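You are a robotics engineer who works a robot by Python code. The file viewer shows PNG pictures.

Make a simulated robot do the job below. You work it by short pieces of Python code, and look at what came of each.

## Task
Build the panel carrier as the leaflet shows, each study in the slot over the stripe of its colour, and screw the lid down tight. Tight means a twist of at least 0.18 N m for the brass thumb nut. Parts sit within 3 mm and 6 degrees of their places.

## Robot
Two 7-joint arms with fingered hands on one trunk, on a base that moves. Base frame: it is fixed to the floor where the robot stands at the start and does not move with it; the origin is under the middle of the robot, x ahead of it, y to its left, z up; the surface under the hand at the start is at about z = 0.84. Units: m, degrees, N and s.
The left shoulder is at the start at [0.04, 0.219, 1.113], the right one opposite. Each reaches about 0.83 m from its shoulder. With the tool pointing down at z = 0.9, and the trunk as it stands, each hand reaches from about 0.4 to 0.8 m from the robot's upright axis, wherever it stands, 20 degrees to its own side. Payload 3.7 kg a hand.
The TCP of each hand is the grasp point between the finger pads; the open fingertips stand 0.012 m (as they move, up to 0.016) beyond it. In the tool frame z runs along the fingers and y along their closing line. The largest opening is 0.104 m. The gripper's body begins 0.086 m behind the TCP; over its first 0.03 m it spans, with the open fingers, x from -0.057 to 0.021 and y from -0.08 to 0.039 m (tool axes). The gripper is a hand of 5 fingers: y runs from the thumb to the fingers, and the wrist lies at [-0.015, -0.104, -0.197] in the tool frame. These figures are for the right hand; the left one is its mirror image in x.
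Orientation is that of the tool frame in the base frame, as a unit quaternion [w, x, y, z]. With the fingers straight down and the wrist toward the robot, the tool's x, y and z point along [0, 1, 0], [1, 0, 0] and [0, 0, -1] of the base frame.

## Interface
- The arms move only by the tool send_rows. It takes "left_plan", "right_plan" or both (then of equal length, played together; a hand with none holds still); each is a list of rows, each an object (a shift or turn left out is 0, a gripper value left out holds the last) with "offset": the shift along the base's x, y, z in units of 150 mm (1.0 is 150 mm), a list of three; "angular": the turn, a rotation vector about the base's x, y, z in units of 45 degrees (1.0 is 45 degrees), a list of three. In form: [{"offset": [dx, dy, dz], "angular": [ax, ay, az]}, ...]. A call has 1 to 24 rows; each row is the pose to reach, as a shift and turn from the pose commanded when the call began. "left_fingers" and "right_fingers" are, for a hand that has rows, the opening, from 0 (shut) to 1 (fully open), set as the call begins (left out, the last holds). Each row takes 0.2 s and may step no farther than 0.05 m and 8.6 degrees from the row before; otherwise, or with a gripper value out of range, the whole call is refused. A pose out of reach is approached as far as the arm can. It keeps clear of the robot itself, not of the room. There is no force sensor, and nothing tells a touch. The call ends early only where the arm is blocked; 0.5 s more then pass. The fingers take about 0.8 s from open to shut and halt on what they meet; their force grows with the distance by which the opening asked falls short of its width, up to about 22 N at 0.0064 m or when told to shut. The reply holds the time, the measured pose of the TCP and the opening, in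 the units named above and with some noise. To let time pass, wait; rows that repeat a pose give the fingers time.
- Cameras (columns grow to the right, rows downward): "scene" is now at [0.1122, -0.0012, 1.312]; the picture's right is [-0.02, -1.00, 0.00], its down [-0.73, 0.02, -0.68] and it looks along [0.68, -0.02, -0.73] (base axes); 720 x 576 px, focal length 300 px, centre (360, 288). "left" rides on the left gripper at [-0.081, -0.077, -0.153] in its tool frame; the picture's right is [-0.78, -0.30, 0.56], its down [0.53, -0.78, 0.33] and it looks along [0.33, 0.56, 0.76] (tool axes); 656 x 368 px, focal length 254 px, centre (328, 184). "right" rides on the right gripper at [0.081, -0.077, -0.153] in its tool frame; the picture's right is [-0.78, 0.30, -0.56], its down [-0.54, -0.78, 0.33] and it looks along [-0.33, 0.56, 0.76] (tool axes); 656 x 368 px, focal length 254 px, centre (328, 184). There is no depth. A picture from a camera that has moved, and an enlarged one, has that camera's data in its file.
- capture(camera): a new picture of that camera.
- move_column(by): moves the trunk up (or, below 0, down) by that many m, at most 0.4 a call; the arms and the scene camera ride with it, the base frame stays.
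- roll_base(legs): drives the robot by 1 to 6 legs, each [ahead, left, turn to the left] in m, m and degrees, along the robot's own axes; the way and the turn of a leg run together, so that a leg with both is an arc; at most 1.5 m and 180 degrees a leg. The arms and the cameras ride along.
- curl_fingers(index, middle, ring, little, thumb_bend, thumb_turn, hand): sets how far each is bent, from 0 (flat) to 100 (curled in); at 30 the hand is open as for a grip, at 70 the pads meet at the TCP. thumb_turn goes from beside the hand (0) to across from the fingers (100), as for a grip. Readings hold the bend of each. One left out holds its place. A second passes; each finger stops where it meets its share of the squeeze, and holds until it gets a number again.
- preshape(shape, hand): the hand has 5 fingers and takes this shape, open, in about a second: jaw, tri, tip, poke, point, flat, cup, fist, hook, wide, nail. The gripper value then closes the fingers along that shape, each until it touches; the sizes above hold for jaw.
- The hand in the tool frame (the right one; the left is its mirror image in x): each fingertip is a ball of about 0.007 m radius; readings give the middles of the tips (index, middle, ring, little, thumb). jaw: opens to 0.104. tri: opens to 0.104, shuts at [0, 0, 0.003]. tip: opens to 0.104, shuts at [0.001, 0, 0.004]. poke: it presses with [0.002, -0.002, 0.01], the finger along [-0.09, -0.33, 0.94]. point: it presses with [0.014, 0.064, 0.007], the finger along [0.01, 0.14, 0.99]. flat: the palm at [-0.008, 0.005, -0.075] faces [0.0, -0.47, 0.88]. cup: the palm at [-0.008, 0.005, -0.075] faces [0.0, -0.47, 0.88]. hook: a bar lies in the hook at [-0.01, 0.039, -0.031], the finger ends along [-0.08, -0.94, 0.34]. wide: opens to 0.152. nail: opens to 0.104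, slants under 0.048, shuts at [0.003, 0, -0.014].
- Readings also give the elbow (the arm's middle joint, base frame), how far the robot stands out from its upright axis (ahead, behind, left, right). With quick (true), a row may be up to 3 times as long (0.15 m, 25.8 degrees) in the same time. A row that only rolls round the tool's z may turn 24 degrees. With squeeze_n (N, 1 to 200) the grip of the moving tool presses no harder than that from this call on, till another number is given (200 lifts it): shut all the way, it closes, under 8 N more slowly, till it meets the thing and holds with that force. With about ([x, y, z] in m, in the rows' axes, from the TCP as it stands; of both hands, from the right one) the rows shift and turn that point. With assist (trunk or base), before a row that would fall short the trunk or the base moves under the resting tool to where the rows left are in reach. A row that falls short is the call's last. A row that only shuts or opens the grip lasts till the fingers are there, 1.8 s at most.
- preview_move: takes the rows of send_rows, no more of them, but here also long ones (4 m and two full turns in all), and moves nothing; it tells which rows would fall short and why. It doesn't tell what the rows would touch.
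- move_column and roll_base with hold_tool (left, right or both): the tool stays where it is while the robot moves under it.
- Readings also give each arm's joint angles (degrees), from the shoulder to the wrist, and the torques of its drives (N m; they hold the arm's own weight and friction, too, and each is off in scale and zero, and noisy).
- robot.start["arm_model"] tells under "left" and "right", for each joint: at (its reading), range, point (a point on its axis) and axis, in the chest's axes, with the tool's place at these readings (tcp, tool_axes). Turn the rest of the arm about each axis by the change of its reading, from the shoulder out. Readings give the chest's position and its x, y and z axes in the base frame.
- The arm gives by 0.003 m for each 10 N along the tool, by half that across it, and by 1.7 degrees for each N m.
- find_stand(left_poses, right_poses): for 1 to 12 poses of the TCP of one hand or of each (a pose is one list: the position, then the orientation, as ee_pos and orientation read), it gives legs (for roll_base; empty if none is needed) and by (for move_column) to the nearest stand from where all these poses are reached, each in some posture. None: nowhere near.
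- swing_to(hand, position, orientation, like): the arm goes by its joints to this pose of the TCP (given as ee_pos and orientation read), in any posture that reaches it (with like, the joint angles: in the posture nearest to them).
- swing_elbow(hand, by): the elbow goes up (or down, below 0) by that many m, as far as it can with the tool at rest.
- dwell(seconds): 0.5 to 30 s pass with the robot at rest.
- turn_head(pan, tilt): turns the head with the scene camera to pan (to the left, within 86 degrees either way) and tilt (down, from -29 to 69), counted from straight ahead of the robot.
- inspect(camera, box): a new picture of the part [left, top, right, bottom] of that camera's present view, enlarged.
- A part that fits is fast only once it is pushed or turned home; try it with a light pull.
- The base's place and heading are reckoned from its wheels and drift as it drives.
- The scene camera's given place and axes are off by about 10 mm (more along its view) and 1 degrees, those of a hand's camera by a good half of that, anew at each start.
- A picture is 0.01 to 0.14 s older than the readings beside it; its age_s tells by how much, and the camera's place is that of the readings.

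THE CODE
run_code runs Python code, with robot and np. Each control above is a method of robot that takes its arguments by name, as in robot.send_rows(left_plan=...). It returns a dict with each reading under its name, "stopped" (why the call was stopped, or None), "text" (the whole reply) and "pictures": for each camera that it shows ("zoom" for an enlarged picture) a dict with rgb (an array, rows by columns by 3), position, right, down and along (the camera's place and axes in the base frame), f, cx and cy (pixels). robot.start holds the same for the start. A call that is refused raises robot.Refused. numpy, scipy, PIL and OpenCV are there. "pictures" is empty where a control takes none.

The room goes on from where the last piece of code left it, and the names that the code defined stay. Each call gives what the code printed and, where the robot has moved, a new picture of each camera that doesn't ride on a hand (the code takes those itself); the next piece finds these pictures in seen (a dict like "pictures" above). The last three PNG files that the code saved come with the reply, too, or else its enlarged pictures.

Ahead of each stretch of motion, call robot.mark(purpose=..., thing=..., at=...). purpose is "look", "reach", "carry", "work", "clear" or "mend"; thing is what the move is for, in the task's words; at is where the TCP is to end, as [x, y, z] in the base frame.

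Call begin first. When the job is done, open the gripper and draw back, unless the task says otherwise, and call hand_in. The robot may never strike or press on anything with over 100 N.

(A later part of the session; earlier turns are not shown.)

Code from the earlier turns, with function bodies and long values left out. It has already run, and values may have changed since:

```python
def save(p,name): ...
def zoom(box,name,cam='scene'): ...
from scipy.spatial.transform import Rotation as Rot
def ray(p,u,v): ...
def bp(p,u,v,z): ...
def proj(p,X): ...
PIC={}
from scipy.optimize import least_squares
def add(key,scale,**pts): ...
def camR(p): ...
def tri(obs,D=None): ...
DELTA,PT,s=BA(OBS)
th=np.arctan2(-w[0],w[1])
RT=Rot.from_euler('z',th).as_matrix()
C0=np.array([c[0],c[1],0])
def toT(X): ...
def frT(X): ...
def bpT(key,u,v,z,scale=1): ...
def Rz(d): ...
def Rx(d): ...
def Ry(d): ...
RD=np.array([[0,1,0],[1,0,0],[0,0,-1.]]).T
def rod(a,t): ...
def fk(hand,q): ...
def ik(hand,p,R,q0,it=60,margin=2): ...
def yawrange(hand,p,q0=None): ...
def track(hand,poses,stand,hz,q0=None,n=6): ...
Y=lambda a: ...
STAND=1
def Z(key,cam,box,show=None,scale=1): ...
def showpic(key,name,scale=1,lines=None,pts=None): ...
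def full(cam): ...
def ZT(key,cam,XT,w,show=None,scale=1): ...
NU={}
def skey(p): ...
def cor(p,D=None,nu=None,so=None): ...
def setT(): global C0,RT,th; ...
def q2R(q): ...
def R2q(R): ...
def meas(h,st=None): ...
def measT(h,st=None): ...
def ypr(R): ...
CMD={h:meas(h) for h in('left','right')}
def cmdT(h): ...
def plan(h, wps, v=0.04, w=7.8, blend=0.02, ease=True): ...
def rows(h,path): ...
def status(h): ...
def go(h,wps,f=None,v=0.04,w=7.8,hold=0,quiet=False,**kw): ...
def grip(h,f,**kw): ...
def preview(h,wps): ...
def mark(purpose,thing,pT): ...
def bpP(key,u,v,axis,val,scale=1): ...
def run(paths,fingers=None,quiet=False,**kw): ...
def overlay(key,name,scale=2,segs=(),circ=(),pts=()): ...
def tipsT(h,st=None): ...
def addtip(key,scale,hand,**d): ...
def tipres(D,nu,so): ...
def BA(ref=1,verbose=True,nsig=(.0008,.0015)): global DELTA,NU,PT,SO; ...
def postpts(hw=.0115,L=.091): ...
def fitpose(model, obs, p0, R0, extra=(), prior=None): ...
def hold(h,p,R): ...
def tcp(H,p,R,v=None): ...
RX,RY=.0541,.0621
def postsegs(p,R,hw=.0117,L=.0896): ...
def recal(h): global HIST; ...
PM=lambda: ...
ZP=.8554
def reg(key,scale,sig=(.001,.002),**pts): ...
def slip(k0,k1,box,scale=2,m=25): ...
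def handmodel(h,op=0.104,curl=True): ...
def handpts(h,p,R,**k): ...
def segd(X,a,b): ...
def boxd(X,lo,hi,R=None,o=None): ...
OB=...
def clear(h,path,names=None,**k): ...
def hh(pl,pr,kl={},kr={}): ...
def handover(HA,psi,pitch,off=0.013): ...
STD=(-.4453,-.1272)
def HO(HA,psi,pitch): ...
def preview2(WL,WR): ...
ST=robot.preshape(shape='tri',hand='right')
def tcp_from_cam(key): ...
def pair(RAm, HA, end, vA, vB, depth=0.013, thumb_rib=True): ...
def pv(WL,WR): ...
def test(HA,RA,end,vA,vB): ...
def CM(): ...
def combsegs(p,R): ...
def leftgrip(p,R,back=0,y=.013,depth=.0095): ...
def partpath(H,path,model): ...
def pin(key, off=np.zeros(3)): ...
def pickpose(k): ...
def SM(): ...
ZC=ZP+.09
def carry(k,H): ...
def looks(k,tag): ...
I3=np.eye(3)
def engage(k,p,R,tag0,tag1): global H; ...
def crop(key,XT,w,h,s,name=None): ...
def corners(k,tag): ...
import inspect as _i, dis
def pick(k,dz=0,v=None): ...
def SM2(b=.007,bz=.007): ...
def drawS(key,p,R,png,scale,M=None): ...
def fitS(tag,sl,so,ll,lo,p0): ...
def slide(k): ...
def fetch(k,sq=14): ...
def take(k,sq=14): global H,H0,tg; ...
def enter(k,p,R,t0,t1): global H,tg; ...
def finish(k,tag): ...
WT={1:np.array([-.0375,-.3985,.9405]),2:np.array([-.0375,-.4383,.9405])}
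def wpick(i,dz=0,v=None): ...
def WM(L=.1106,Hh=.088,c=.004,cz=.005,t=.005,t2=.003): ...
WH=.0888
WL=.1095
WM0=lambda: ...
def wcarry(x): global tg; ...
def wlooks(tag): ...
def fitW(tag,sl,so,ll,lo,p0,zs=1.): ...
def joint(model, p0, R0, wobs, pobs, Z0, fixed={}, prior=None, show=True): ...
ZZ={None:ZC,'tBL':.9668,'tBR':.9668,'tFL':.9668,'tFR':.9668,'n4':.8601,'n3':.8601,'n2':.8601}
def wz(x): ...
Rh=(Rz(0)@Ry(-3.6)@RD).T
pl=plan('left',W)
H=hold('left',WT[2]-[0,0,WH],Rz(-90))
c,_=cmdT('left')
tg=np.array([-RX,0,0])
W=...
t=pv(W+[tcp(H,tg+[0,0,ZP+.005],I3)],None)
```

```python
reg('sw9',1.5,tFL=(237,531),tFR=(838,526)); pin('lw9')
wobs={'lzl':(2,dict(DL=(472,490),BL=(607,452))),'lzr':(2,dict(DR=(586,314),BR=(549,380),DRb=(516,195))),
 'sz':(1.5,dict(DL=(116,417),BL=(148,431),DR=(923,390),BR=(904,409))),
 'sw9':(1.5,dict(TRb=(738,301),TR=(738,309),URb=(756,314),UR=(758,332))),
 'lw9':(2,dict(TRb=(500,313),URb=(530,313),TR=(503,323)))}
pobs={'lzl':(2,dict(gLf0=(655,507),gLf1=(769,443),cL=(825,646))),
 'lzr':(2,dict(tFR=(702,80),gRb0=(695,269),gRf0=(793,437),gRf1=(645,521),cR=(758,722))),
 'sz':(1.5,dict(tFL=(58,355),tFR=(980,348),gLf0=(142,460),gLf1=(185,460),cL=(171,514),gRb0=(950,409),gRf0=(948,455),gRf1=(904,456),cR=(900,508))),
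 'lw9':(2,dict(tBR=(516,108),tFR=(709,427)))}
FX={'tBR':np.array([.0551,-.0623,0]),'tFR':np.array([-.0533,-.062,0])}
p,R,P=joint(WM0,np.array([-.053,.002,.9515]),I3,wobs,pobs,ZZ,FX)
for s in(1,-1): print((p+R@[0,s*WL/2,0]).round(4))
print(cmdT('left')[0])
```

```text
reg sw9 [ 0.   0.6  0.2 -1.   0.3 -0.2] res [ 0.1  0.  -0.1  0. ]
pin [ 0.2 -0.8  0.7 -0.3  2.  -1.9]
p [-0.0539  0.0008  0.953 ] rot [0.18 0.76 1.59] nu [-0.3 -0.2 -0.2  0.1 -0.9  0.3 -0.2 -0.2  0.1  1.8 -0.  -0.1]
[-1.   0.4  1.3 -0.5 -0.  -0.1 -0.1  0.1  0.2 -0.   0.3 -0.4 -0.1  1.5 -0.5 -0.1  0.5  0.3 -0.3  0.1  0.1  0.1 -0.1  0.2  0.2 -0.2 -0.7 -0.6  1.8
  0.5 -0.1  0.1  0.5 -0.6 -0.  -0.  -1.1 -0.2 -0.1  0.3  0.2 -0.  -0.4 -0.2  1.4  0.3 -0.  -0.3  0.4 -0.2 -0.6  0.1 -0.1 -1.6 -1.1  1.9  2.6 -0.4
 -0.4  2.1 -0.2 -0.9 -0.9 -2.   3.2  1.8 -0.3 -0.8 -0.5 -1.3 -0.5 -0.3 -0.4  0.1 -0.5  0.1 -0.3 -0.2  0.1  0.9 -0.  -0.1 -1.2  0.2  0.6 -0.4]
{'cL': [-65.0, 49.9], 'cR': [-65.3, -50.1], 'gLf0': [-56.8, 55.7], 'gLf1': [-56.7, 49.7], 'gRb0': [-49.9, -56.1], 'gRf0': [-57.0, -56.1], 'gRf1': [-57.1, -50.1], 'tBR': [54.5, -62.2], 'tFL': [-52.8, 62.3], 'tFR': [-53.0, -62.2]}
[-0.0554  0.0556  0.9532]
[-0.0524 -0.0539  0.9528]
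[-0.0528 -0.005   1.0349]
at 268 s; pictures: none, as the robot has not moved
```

```python
H=hold('left',np.array([-.0536,.0008,.9523]),R); tg=np.array([-.0534,-.0002,0]); Rw=I3
go('left',[tcp(H,tg+[0,0,ZC+.0012],Rw,.003)],w=1.3)
wz(-RX); print(ST['left_fingertips'])
```

```text
left T [-0.0531 -0.0053  1.0294] ypr [-1.5 -4.1 -0.2] err mm [0.8 0.4 0.2] deg [0.   0.31 0.05] open 0.0011 q [99.6, 45.6, -100.9, 140.0, 50.0, -85.4, 97.0] t 269.4
[[-0.0076, 0.0065, 0.0044], [0.0076, 0.0057, 0.0035], [0.0255, -0.0036, -0.0658], [0.0364, -0.0056, -0.0705], [-0.0004, -0.0083, 0.0027]]
at 269 s; pictures: scene, a.png, c.png, b.png
```

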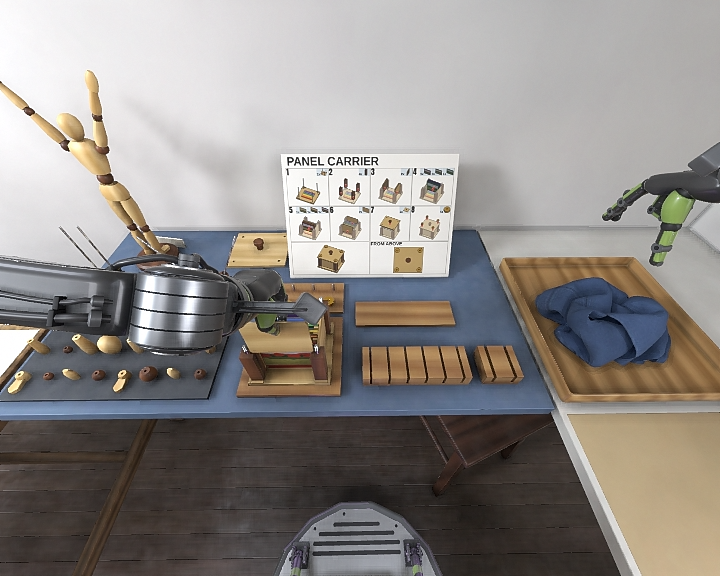

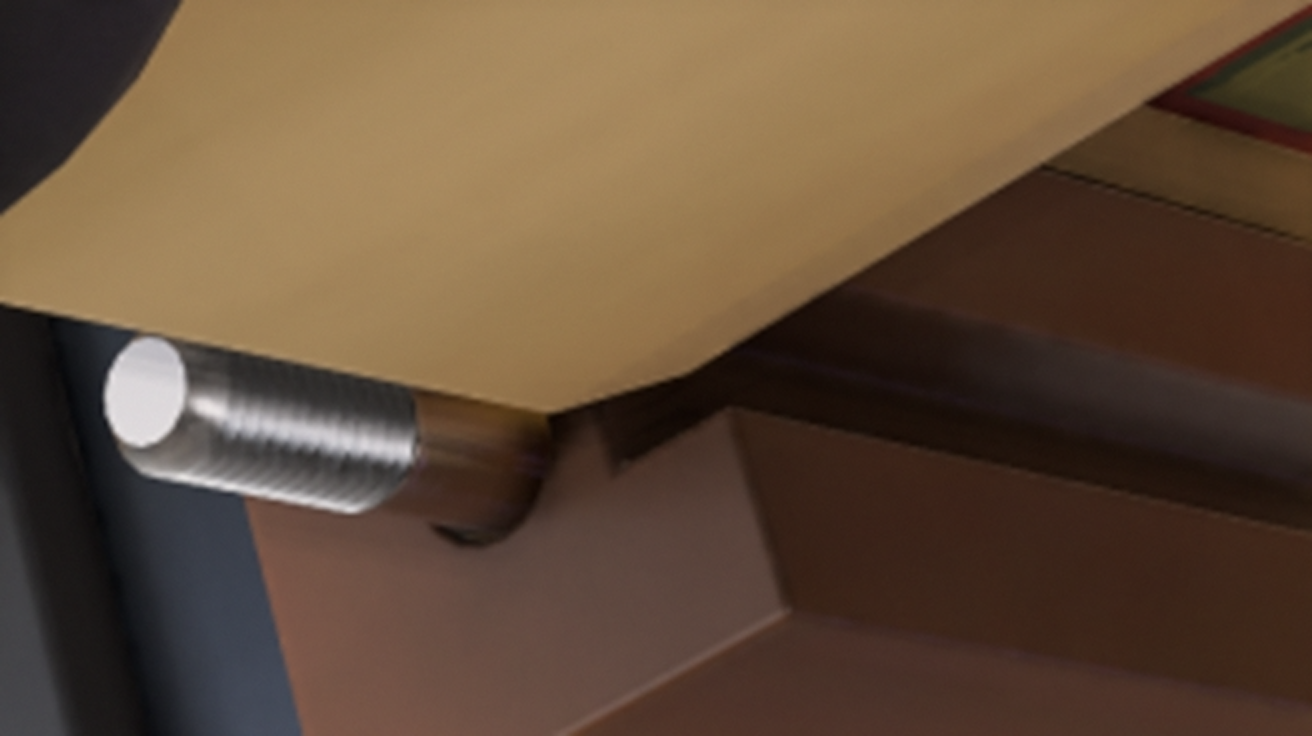

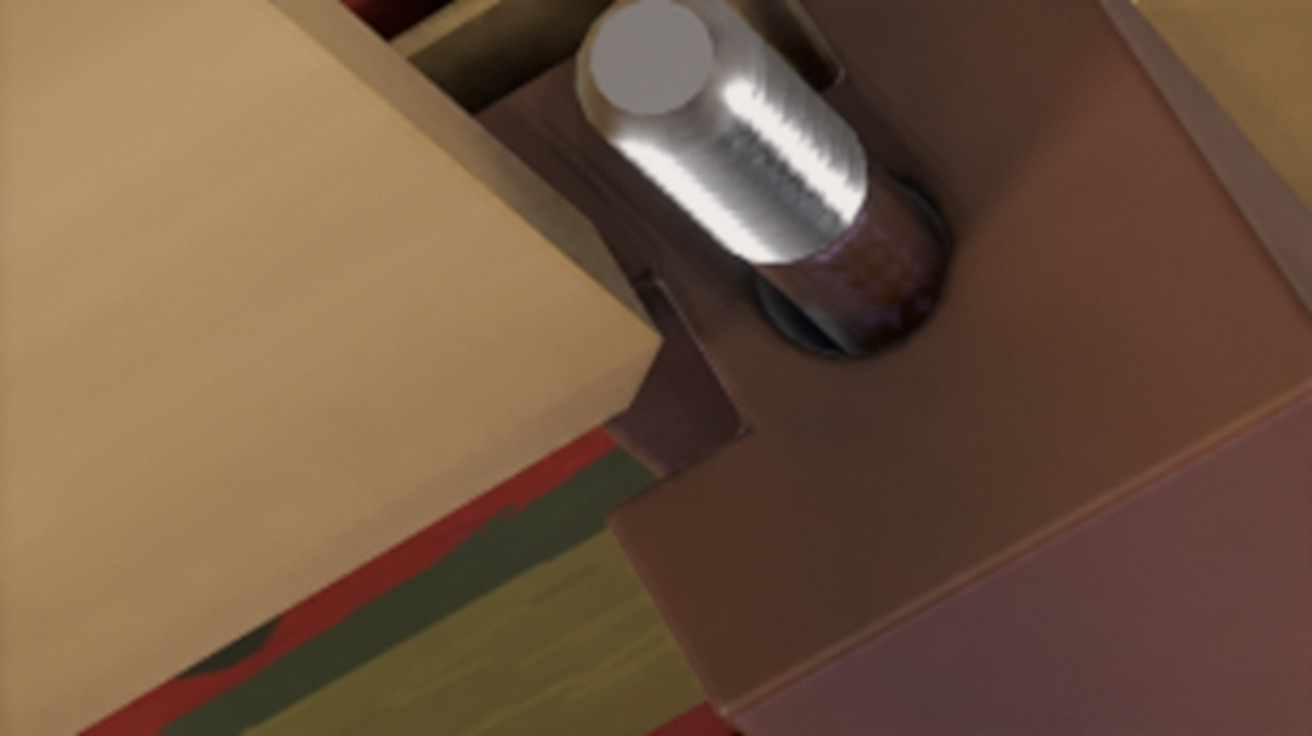

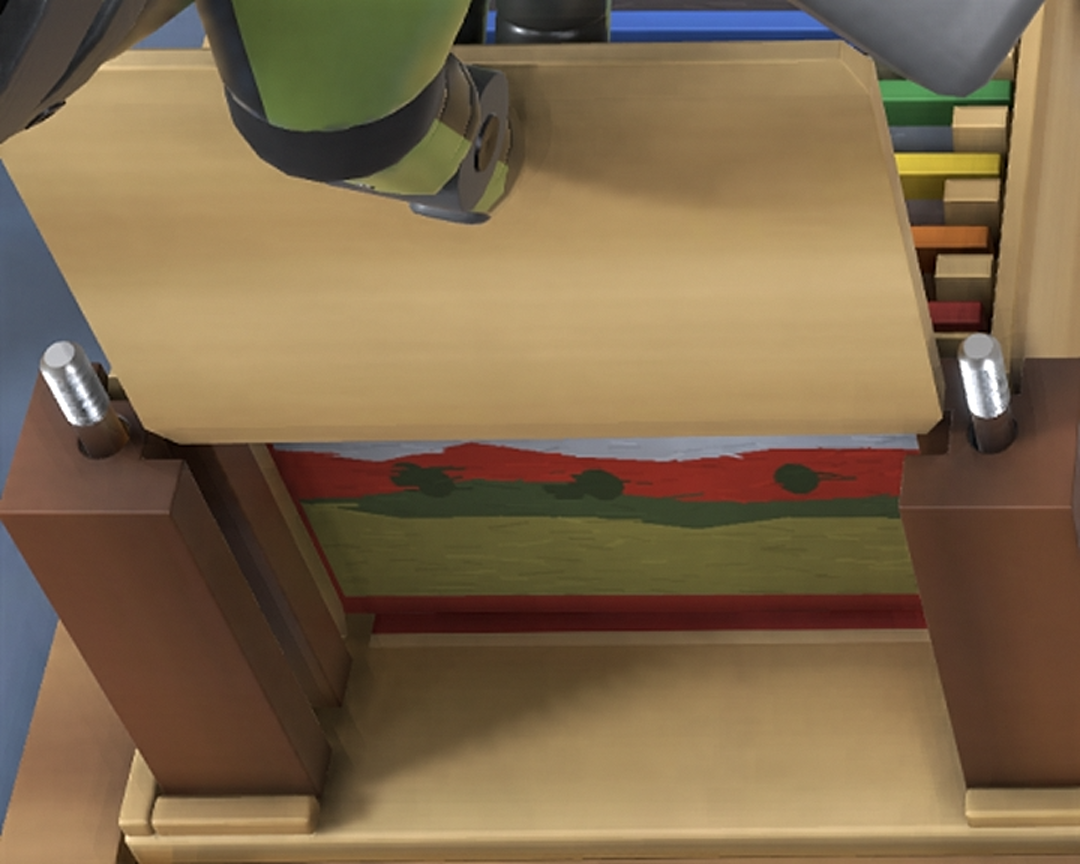

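```python
tg=np.array([-.0534,.0004,0]); Rw=Rz(-.5)
go('left',[tcp(H,tg+[0,0,ZC],Rw,.002),tcp(H,tg+[0,0,ZC-.007],Rw,.003)],w=1.3)
wz(-RX); print(ST['left_fingertips'])
```

```text
left T [-0.0537 -0.0056  1.0211] ypr [-2.  -4.4 -0.2] err mm [ 0.1 -0.4  0.1] deg [-0.03 -0.02  0.07] open 0.0001 q [98.3, 46.0, -101.9, 140.4, 47.3, -84.9, 97.1] t 270.5
[[-0.0087, 0.0076, 0.0045], [0.0069, 0.0062, 0.0038], [0.0255, -0.0036, -0.0658], [0.0364, -0.0056, -0.0705], [-0.0004, -0.0083, 0.0027]]
at 271 s; pictures: scene, a.png, c.png, b.png
```

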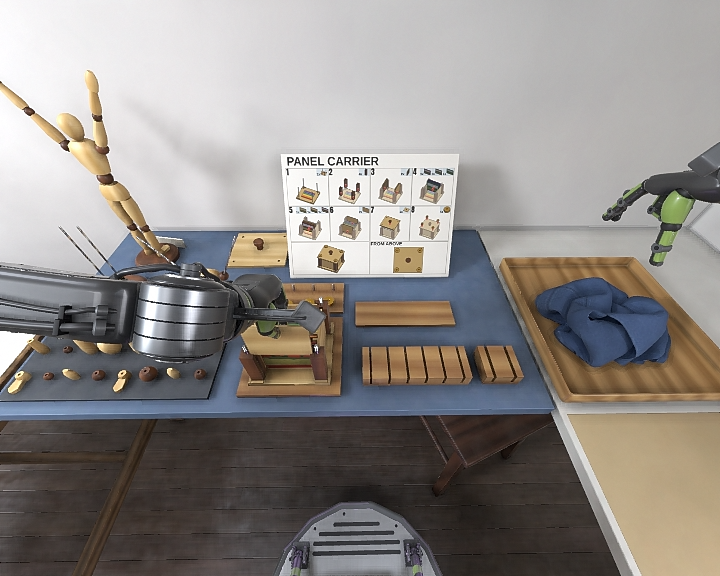

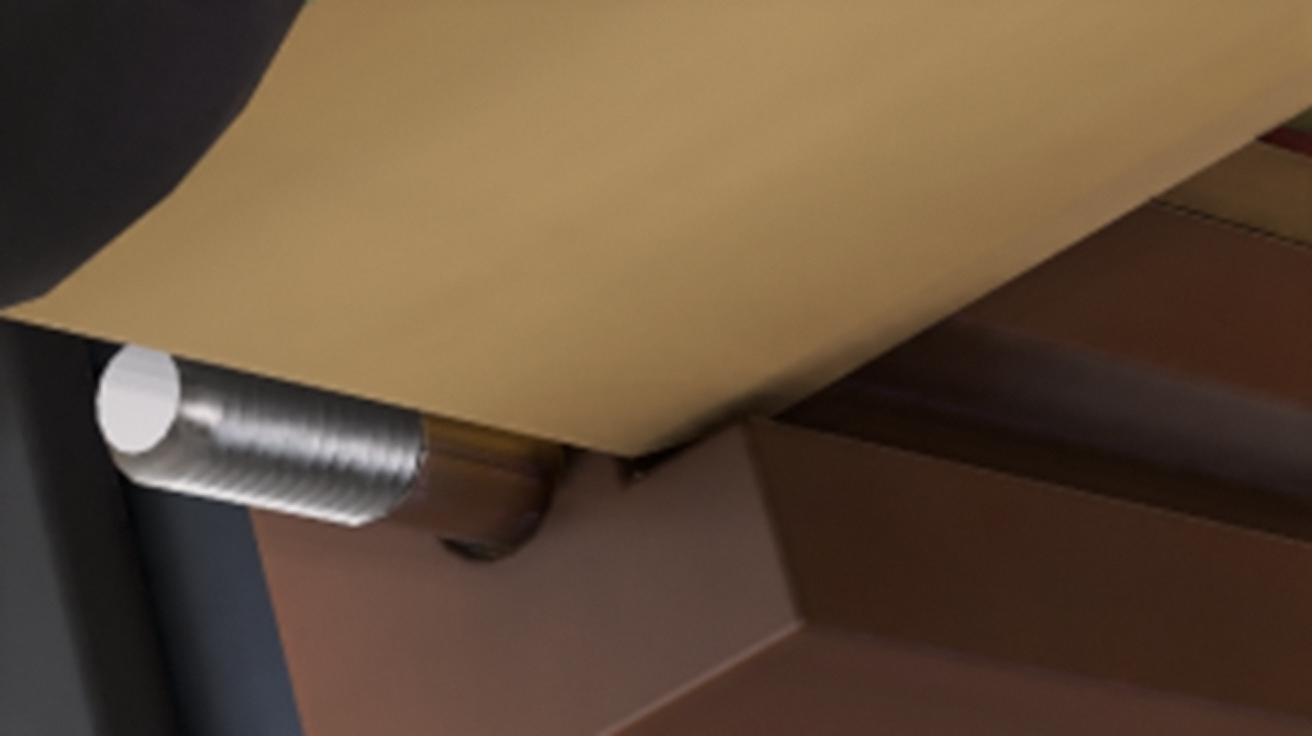

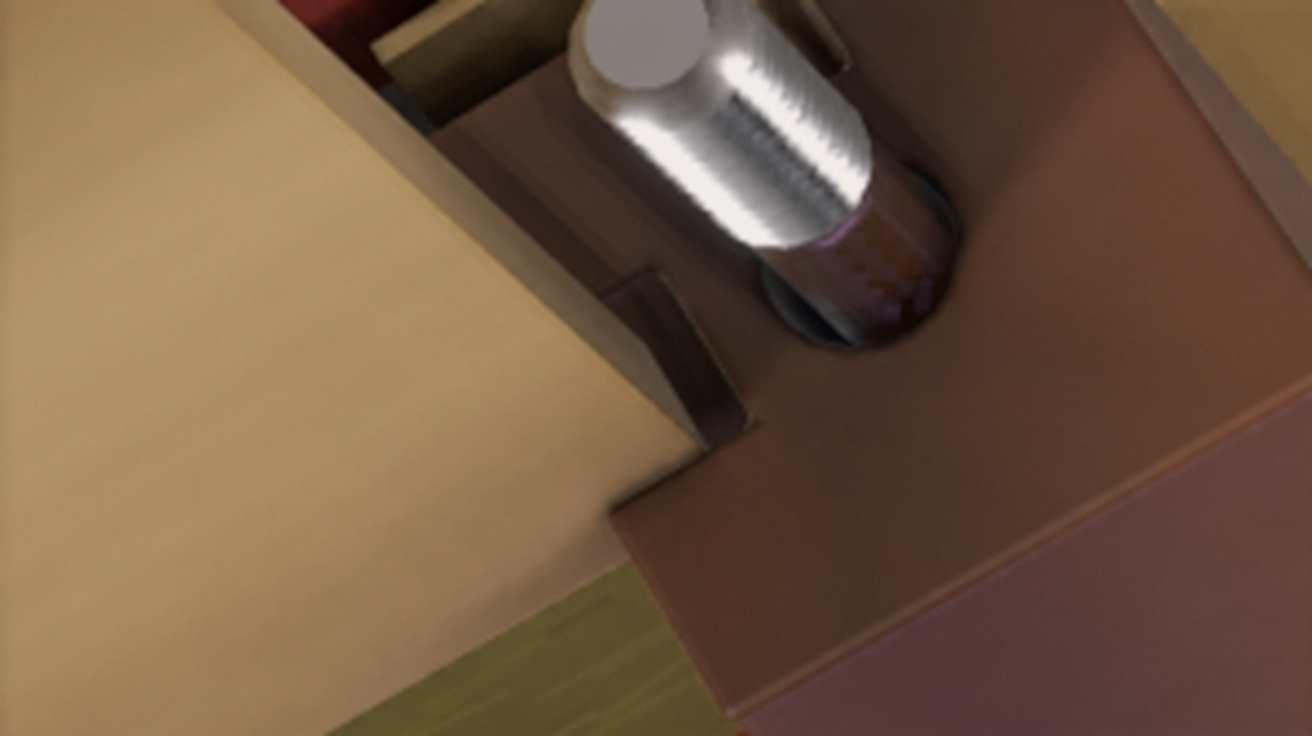

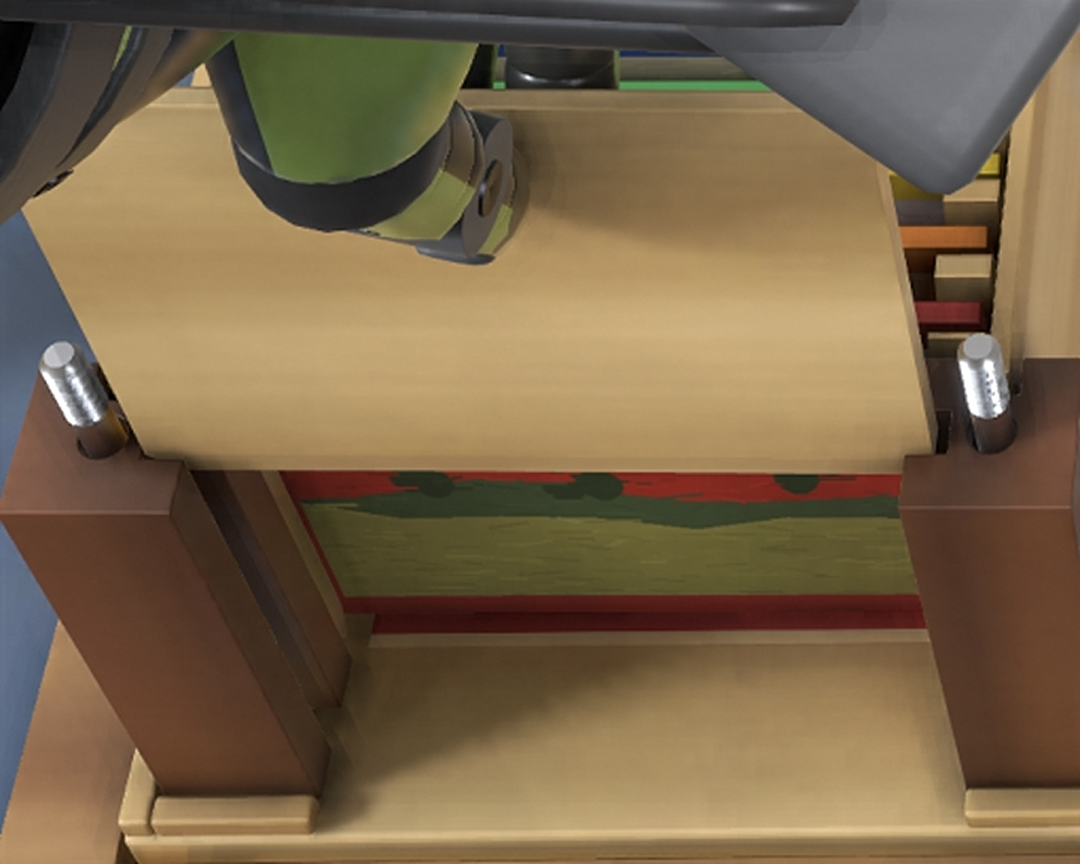

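```python
tg=np.array([-.0532,-.0003,0]); Rw=Rz(0)
go('left',[tcp(H,tg+[0,0,ZC-.016],Rw,.004),tcp(H,tg+[0,0,ZP+.023],Rw,.012),tcp(H,tg+[0,0,ZP+.013],Rw,.005)],w=1.3)
p,_=measT('left'); c,_=cmdT('left')
if abs(p[2]-c[2])<.0028:
    mark('clear','wall',c+[0,0,.03]); grip('left',.11)
Z('lw11','left',[250,110,570,290],'a.png',2); ZT('sw11','scene',[-.03,0,.91],120,'b.png',1.5)
ZT('slid','scene',[.348,.146,.855],75,'c.png',1.5)
```

```text
left T [-0.0534 -0.0063  0.9501] ypr [-1.6 -4.5 -0.3] err mm [ 0.2 -0.4 -0.9] deg [-0.13 -0.09 -0.02] open 0.0001 q [89.4, 43.9, -109.7, 137.8, 32.7, -82.8, 102.0] t 272.8
left T [-0.0535 -0.0062  0.9503] ypr [-1.5 -4.5 -0.3] err mm [ 0.1 -0.4 -0.7] deg [-0.14 -0.08  0.05] open 0.011 q [89.4, 43.9, -109.7, 137.8, 32.8, -82.9, 102.0] t 274.1
at 274 s; pictures: scene, a.png, b.png, c.png
```

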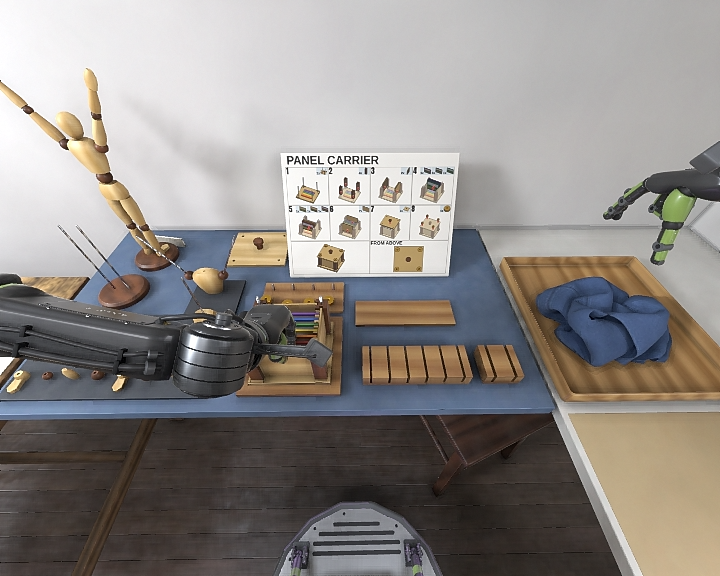

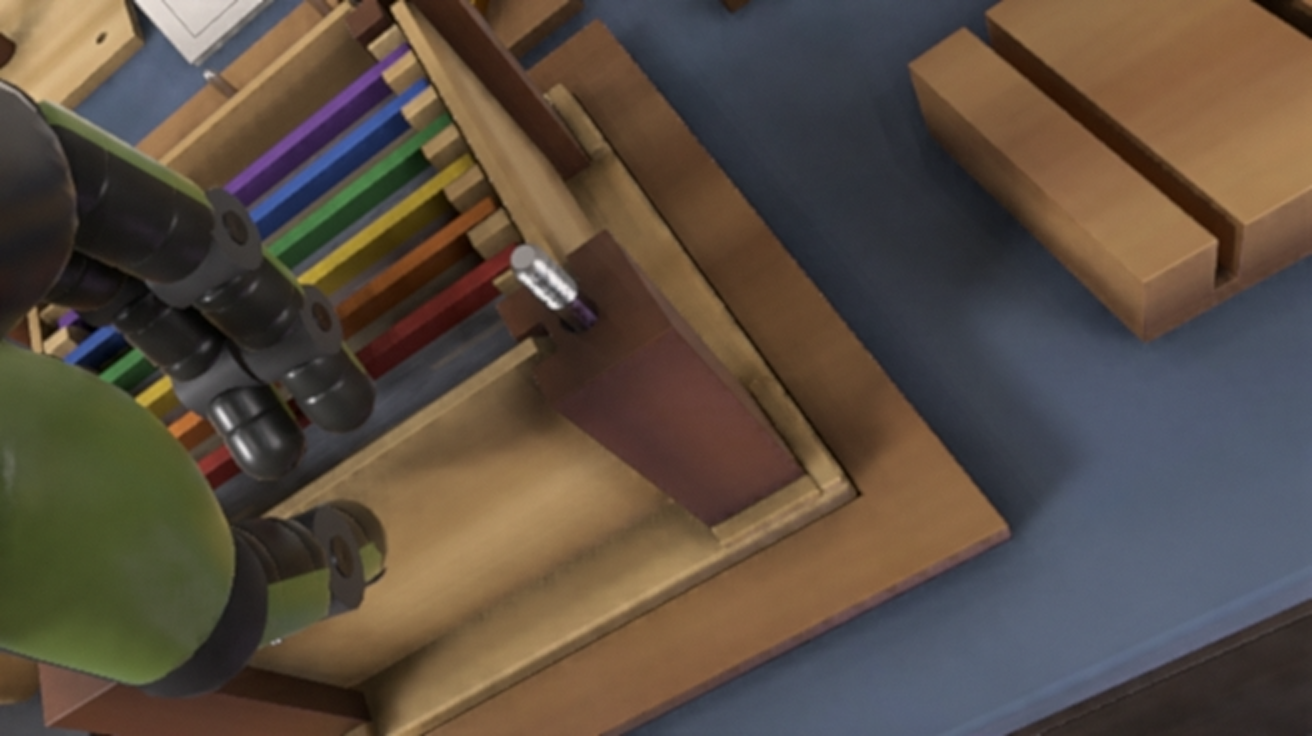

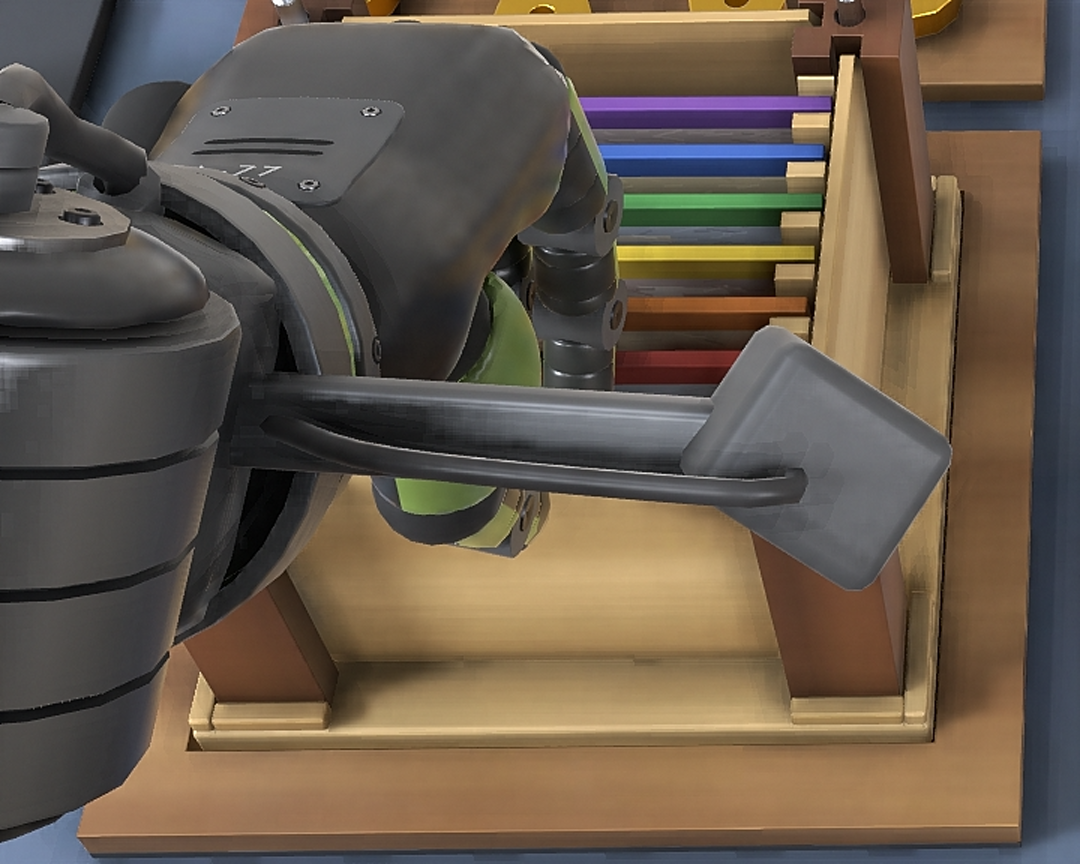

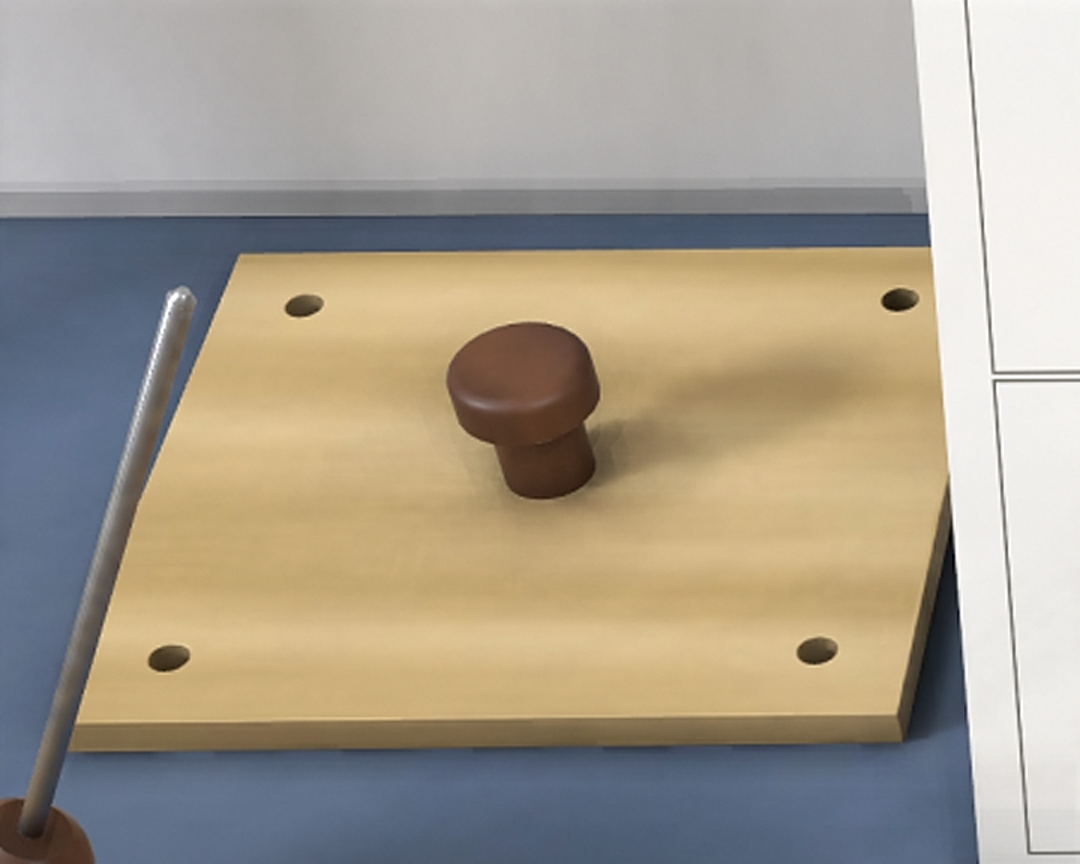

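```python
reg('slid',1.5,lidFL=(168,658),lidFR=(817,650),lidBR=(900,299))
ZL=.8477
hs=[bpT('slid',*uv,ZL,1.5) for uv in[(304,305),(900,299),(168,658),(817,650)]]; print(np.round(hs,4)); LC=np.mean(hs,0); print('centre',LC)
print('corners',bpT('slid',239,253,ZL,1.5),bpT('slid',898,714,ZL,1.5))
fr=bpT('slid',898,714,ZL,1.5); print('thick',ZL-bpP('slid',903,741,0,fr[0],1.5)[2])
print('stem base',bpT('slid',550,470,ZL,1.5))
for n,uv in dict(top=(522,366),low=(527,402)).items(): print(n,bpP('slid',*uv,0,LC[0],1.5))
C=cor(PIC['slid']); d=(frT(LC+[0,0,.025])-C['position'])@C['along']; print('head d',152/1.5*d/C['f'],'stem',92/1.5*d/C['f'])
print({k:v for k,v in ST.items() if k not in('pictures','text') and 'right' not in k})
Z('sman','scene',[0,40,300,330],'a.png',1.5)
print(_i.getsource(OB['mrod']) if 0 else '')
```

```text
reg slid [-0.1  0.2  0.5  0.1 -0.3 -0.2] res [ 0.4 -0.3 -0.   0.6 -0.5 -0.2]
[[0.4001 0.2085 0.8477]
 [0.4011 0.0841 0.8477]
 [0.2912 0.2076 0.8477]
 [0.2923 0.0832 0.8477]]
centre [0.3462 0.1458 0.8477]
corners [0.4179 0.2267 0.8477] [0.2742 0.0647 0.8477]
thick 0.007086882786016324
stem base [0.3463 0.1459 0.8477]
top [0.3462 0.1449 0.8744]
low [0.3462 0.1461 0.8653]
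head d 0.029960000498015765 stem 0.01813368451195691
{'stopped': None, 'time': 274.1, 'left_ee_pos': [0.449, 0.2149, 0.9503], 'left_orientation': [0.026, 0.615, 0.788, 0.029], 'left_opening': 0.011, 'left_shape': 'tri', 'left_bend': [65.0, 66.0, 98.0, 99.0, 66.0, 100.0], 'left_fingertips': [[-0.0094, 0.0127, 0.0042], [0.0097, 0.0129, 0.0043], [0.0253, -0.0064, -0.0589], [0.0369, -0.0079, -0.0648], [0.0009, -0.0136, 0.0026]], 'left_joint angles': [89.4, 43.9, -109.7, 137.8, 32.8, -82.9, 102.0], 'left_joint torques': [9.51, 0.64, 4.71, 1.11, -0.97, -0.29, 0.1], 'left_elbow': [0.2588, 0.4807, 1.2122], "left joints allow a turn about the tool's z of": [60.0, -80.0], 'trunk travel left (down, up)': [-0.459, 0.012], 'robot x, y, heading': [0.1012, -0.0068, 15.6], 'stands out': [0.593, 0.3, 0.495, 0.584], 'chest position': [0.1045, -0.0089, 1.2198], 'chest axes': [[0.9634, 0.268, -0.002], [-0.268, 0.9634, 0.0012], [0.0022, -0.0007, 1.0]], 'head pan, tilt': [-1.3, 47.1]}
at 274 s; pictures: a.png
```

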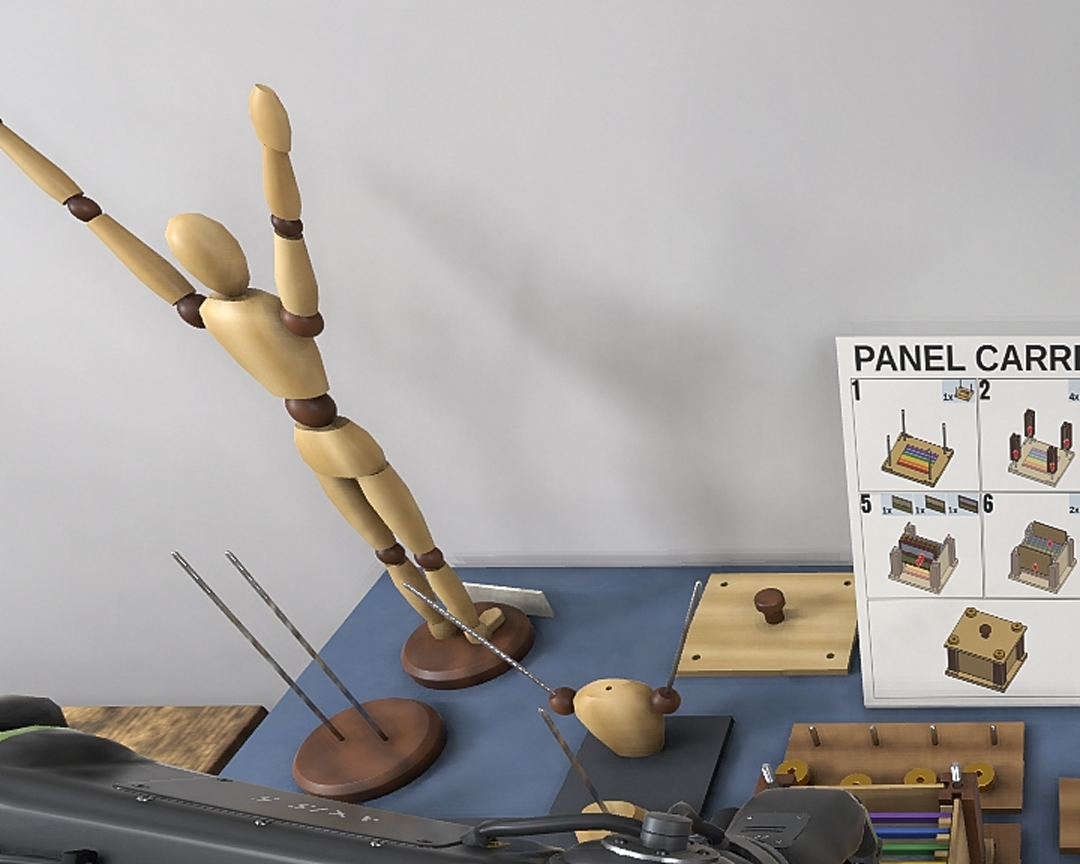

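```python
print(STD)
q0=np.array(ST['left_joint angles'])
for s in(.06,.08,.10,.12):
  for yw in(0,-25):
    st=np.array(STD[:2])+[s,0]
    o=track('left',[([-.05+s,0,1.05],Y(0)),([.2,.1,1.1],Y(yw)),([LC[0],LC[1],1.075],Y(yw)),([LC[0],LC[1],.873],Y(yw))],st,1.222,q0)
    print(s,yw,[(a[0],a[1],a[2]) for a in o],o[-1][3],o[-1][4]+[st[0],st[1],1.222])
print(robot.find_stand(left_poses=[list(frT([LC[0],LC[1],z]))+list(Rot.from_matrix(RT@Y(-25)).as_quat()[[3,0,1,2]]) for z in(.873,1.075)])['text'])
```

```text
(-0.4453, -0.1272)
0.06 0 [(0, 7, 4), (0, 43, 6), (0, 32, 4), (1, 5, 4)] [ 74.  10. -74.   8.  77. -40.  -4.] [-0.0453  0.1228  1.142 ]
0.06 -25 [(0, 7, 4), (0, 51, 6), (6, 2, 4), (24, 2, 4)] [ 74.  11. -62.   4.  91. -47. -47.] [-0.0453  0.1328  1.142 ]
0.08 0 [(0, 7, 4), (0, 42, 6), (0, 45, 4), (0, 33, 4)] [ 73.  24. -83.  36.  70. -41.  18.] [-0.0453  0.2028  1.142 ]
0.08 -25 [(0, 7, 4), (0, 51, 4), (0, 29, 4), (3, 7, 4)] [ 73.  15. -66.  10.  93. -47. -43.] [-0.0253  0.1528  1.142 ]
0.1 0 [(0, 7, 4), (0, 40, 4), (0, 52, 6), (0, 45, 4)] [ 73.  30. -86.  48.  65. -42.  27.] [-0.0353  0.2328  1.142 ]
0.1 -25 [(0, 7, 4), (0, 45, 4), (0, 43, 4), (0, 31, 4)] [ 71.  26. -75.  33.  91. -45. -27.] [-0.0253  0.2128  1.132 ]
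0.12 0 [(0, 7, 4), (0, 35, 4), (0, 51, 6), (0, 55, 4)] [ 73.  35. -87.  57.  62. -43.  34.] [-0.0253  0.2528  1.142 ]
0.12 -25 [(0, 7, 4), (0, 40, 4), (0, 53, 4), (0, 44, 4)] [ 70.  33. -78.  46.  88. -43. -18.] [-0.0253  0.2428  1.132 ]
legs: [[0.225, 0.0, 0.0]]
by: 0.0
at 274 s; pictures: scene
```

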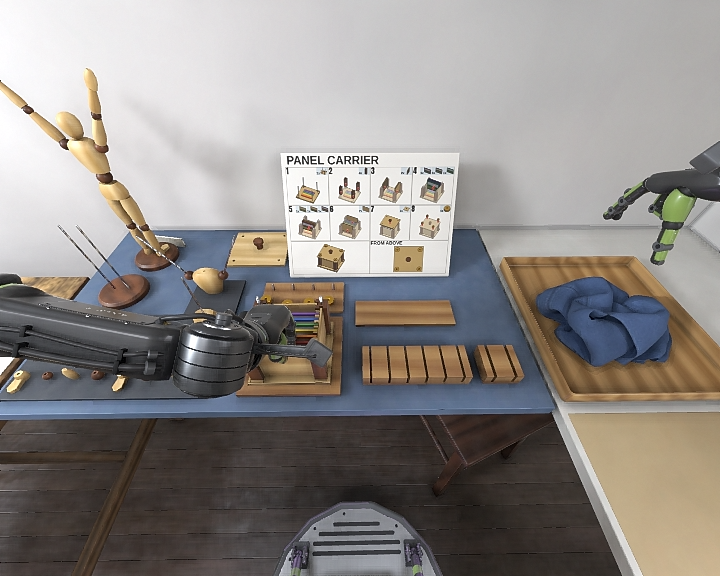

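```python
Z('sfl','scene',[200,380,560,576],'a.png',1.5)
z=PIC['sfl']; print(z['rgb'].shape,z['f'],z['cx'],z['cy'])
F=full('scene'); PIC['sfull']=F
for uv in[(438,495),(70,576),(360,503),(275,576),(448,576)]:
    print(uv,[bpT('sfull',*uv,zz).round(3) for zz in(0,.2,.3)])
print({k:v for k,v in robot.start.items() if 'stands' in k})
```

```text
(576, 720, 3) 599.7 320.0 0.0
(438, 495) [array([-0.144, -0.446,  0.   ]), array([-0.17 , -0.402,  0.2  ]), array([-0.183, -0.38 ,  0.3  ])]
(70, 576) [array([-0.356,  0.847,  0.   ]), array([-0.352,  0.708,  0.2  ]), array([-0.35 ,  0.639,  0.3  ])]
(360, 503) [array([-0.166, -0.14 ,  0.   ]), array([-0.189, -0.139,  0.2  ]), array([-0.2  , -0.139,  0.3  ])]
(275, 576) [array([-0.365,  0.152,  0.   ]), array([-0.36 ,  0.111,  0.2  ]), array([-0.357,  0.091,  0.3  ])]
(448, 576) [array([-0.373, -0.437,  0.   ]), array([-0.366, -0.394,  0.2  ]), array([-0.363, -0.373,  0.3  ])]
{'stands out': [0.539, 0.374, 0.565, 0.479]}
at 274 s; pictures: a.png
```

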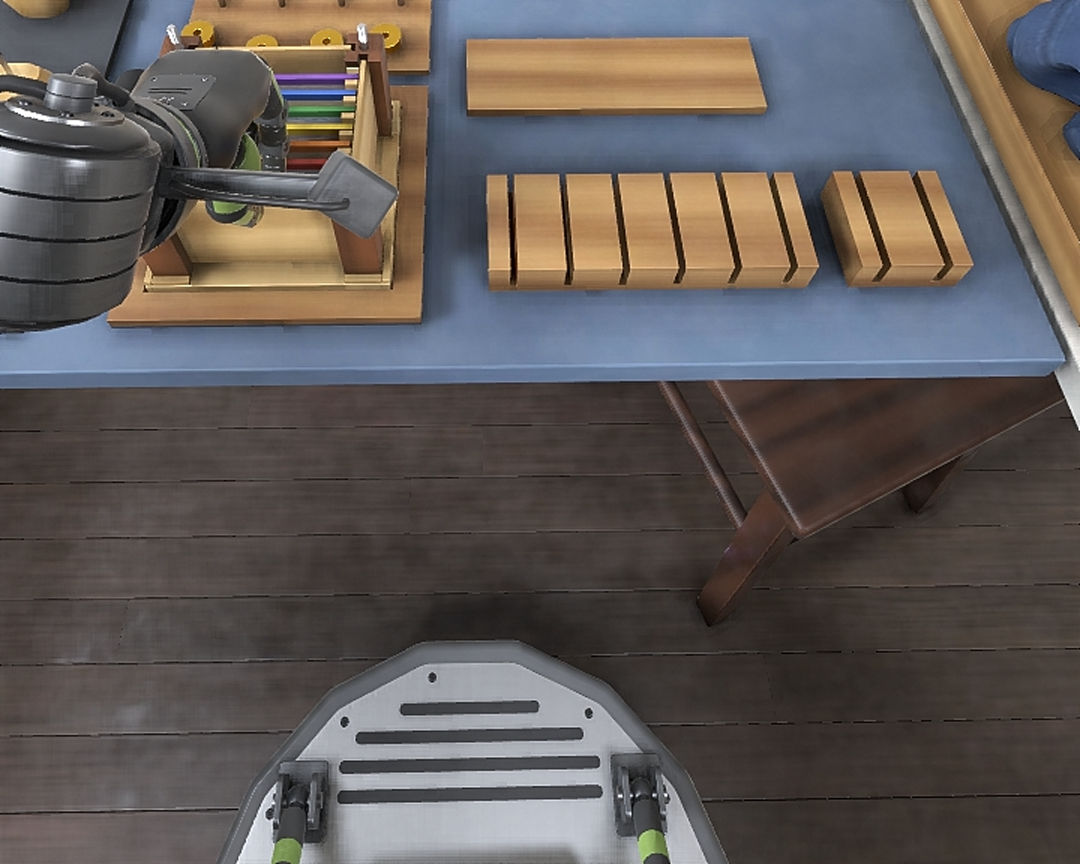

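```python
def yawrange(P,s,hz=1.222,y0=-30,sy=0,mg=4):
    st=np.array(STD[:2])+[s,sy]; p=np.array(P)-[st[0],st[1],hz]
    qq=np.array([100,30,-110,115,70,-55,55.])
    for _ in range(3): qq,e,_=ik('left',p,Y(y0),qq,60,mg)
    if e>.002: return None
    out=[]
    for d in(5,-5):
        q=qq.copy(); y=y0; me=9
        while abs(y)<300:
            q2,e,Pj=ik('left',p,Y(y+d),q,20,mg)
            if e>.002: break
            q=q2;y+=d; me=min(me,Pj[3][2]+hz)
        out+=[y,round(me,2)]
    return out
for s in(.12,.06,0,-.04):
    print(s,{n:yawrange([x,y,.965],s) for n,(x,y) in dict(FL=(-RX,RY),FR=(-RX,-RY),BL=(RX,RY),BR=(RX,-RY)).items()})
    print('   ',{n:yawrange(list(toT(PT[n])[:2])+[.86],s,y0=0) for n in('n1','n2','n3','n4')})
```

```text
0.12 {'FL': None, 'FR': None, 'BL': [-5, np.float64(1.18), -245, np.float64(1.17)], 'BR': [70, np.float64(1.18), -255, np.float64(1.16)]}
    {'n1': [110, np.float64(1.08), -210, np.float64(1.11)], 'n2': [100, np.float64(1.08), -220, np.float64(1.11)], 'n3': [95, np.float64(1.08), -220, np.float64(1.11)], 'n4': [100, np.float64(1.08), -220, np.float64(1.1)]}
0.06 {'FL': None, 'FR': None, 'BL': [105, np.float64(1.17), -225, np.float64(1.16)], 'BR': [105, np.float64(1.18), -235, np.float64(1.16)]}
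    {'n1': [135, np.float64(1.09), -155, np.float64(1.11)], 'n2': [120, np.float64(1.09), -190, np.float64(1.11)], 'n3': [130, np.float64(1.09), -160, np.float64(1.11)], 'n4': [125, np.float64(1.09), -145, np.float64(1.11)]}
0 {'FL': [80, np.float64(1.16), -240, np.float64(1.17)], 'FR': [95, np.float64(1.18), -250, np.float64(1.16)], 'BL': [125, np.float64(1.17), -205, np.float64(1.16)], 'BR': [125, np.float64(1.18), -205, np.float64(1.16)]}
    {'n1': [115, np.float64(1.1), -100, np.float64(1.11)], 'n2': [115, np.float64(1.1), -110, np.float64(1.11)], 'n3': [100, np.float64(1.1), -110, np.float64(1.11)], 'n4': [90, np.float64(1.1), -105, np.float64(1.11)]}
-0.04 {'FL': [95, np.float64(1.17), -225, np.float64(1.16)], 'FR': [105, np.float64(1.18), -235, np.float64(1.16)], 'BL': [145, np.float64(1.17), -160, np.float64(1.16)], 'BR': [125, np.float64(1.18), -150, np.float64(1.16)]}
    {'n1': [90, np.float64(1.11), -75, np.float64(1.11)], 'n2': [95, np.float64(1.11), -90, np.float64(1.11)], 'n3': [80, np.float64(1.11), -85, np.float64(1.11)], 'n4': [70, np.float64(1.11), -80, np.float64(1.11)]}
at 274 s; pictures: none, as the robot has not moved
```

```python
def armclr(p,R,s,q0=np.array([70,33,-78,46,75,-43,10.])):
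    st=np.array(STD[:2])+[s,0]; o=np.array([st[0],st[1],1.222]); q,e,P=ik('left',np.array(p)-o,R,q0,80)
    el=P[3]+o; wr=P[5]+o; tip=np.array([.181,.123,1.021]); tip2=np.array([.18,.335,1.02])
    def d(t): 
        u=np.clip((t-el)@(wr-el)/((wr-el)@(wr-el)),0,1); return np.linalg.norm(el+u*(wr-el)-t)
    return round(e*1000,1),q.round(),el.round(3),wr.round(3),round(d(tip),3),round(d(tip2),3)
for yw in(10,0,-10,-20,-30):
    print(yw,end=' '); clear('left',[(frT([LC[0],LC[1],.874]),RT@Y(yw))],names=['mrod','leaf','mann'],op=.045); print('   ',armclr([LC[0],LC[1],.874],Y(yw),.12))
```

```text
10 {'mrod': (33, 0), 'leaf': (30, 0), 'mann': (58, 0)} of 1
    (np.float64(0.0), array([ 71.,  33., -84.,  59.,  52., -50.,  48.]), array([-0.025,  0.249,  1.136]), array([0.241, 0.142, 1.071]), np.float64(0.072), np.float64(0.175))
0 {'mrod': (40, 0), 'leaf': (45, 0), 'mann': (54, 0)} of 1
    (np.float64(0.0), array([ 71.,  34., -83.,  57.,  59., -45.,  33.]), array([-0.029,  0.254,  1.135]), array([0.242, 0.161, 1.071]), np.float64(0.081), np.float64(0.163))
-10 {'mrod': (49, 0), 'leaf': (60, 0), 'mann': (53, 0)} of 1
    (np.float64(0.0), array([ 70.,  35., -80.,  54.,  69., -42.,  14.]), array([-0.031,  0.256,  1.132]), array([0.246, 0.179, 1.071]), np.float64(0.092), np.float64(0.151))
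-20 {'mrod': (32, 0), 'leaf': (74, 0), 'mann': (54, 0)} of 1
    (np.float64(0.0), array([ 69.,  34., -76.,  49.,  80., -43.,  -7.]), array([-0.03 ,  0.251,  1.128]), array([0.253, 0.196, 1.071]), np.float64(0.104), np.float64(0.141))
-30 {'mrod': (20, 0), 'leaf': (72, 0), 'mann': (57, 0)} of 1
    (np.float64(0.0), array([ 68.,  31., -71.,  42.,  89., -47., -28.]), array([-0.024,  0.24 ,  1.124]), array([0.263, 0.211, 1.071]), np.float64(0.114), np.float64(0.133))
at 274 s; pictures: none, as the robot has not moved
```

```python
def roll(legs,**kw):
    global ST,STAND
    b0=np.array(ST['robot x, y, heading']); r=robot.roll_base(legs=legs,**kw); ST=r; b1=np.array(r['robot x, y, heading']); print(b0,b1,r['stopped'])
    Rd=Rz(b1[2]-b0[2])
    for h in CMD:
        p,R=CMD[h]; CMD[h]=(Rd@(p-[b0[0],b0[1],0])+[b1[0],b1[1],0],Rd@R); status(h)
    STAND+=1
def restand(obs,sig=(.0007,.0015)):
    global C0,RT,PT,th
    keys=list(obs); sk=list(dict.fromkeys(skey(PIC[k]) for k in keys))
    def T(x,X): return (X-C0)@rod(np.array([0,0,1.]),x[2]*.001).T+C0+[x[0]*.001,x[1]*.001,0]
    def f(x):
        nu={s:x[3+6*i:9+6*i]*.001 for i,s in enumerate(sk)}; r=[]
        for k in keys:
            s,d=obs[k]; X=T(x,np.array([PT[n] for n in d])); r+=list(((proj(cor(PIC[k],None,nu),X)-np.array(list(d.values()))/s)/.7).ravel())
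        for i in range(len(sk)): r+=list(x[3+6*i:6+6*i]*.001/sig[0])+list(x[6+6*i:9+6*i]*.001/sig[1])
        return np.array(r)
    s=least_squares(f,np.zeros(3+6*len(sk)),loss='soft_l1'); x=s.x; print('stand offset mm,mrad',x[:3].round(2),'nu',x[3:].round(1),'res',(s.fun[:-6*len(sk)]*.7).round(1))
    for i,q in enumerate(sk): NU[q]=x[3+6*i:9+6*i]*.001
    PT={n:T(x,v) for n,v in PT.items()}; RT=rod(np.array([0,0,1.]),x[2]*.001)@RT; C0=C0+[x[0]*.001,x[1]*.001,0]
PT['lidBL']=frT(hs[0])
for n,v in dict(tFL=(-.0531,.0623),tFR=(-.0533,-.0622),tBL=(.0545,.0623),tBR=(.0548,-.0622)).items(): PT[n]=frT([v[0],v[1],.9668])
c,_=cmdT('left'); mark('reach','lid',[LC[0],LC[1],.875])
go('left',[(c+[0,0,.025],None,.02),([-.01,.05,1.075],Y(-10))])
roll([[.12,0,0]])
Z('s20','scene',[200,250,400,410],'a.png',1.5); Z('s21','scene',[220,330,400,474],'b.png',1.5)
```

```text
left T [-0.0103  0.0505  1.0764] ypr [-9.9 -0.1 -0.2] err mm [-0.3  0.5  1.4] deg [-0.26 -0.03  0.08] open 0.0109 q [106.8, 58.7, -98.4, 129.0, 67.3, -71.4, 65.7] t 275.8
[ 0.1012 -0.0068 15.6   ] [ 0.2149  0.0268 15.5   ] None
left T [0.1105 0.049  1.0752] ypr [-10.    0.   -0.3] err mm [ 1.6 -2.   0.2] deg [-0.32  0.07  0.1 ] open 0.0109 q [106.8, 58.7, -98.4, 129.2, 67.2, -71.4, 65.8] t 277.8
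right T [ 0.1891 -0.6017  1.1014] ypr [ 0.1  0.1 -0.1] err mm [ 1.3 -2.6  1.4] deg [-0.07  0.09  0.19] open 0.1004 q [126.6, 76.1, -120.7, 88.9, -89.6, 58.9, -167.4] t 277.8
at 278 s; pictures: scene, a.png, b.png
```

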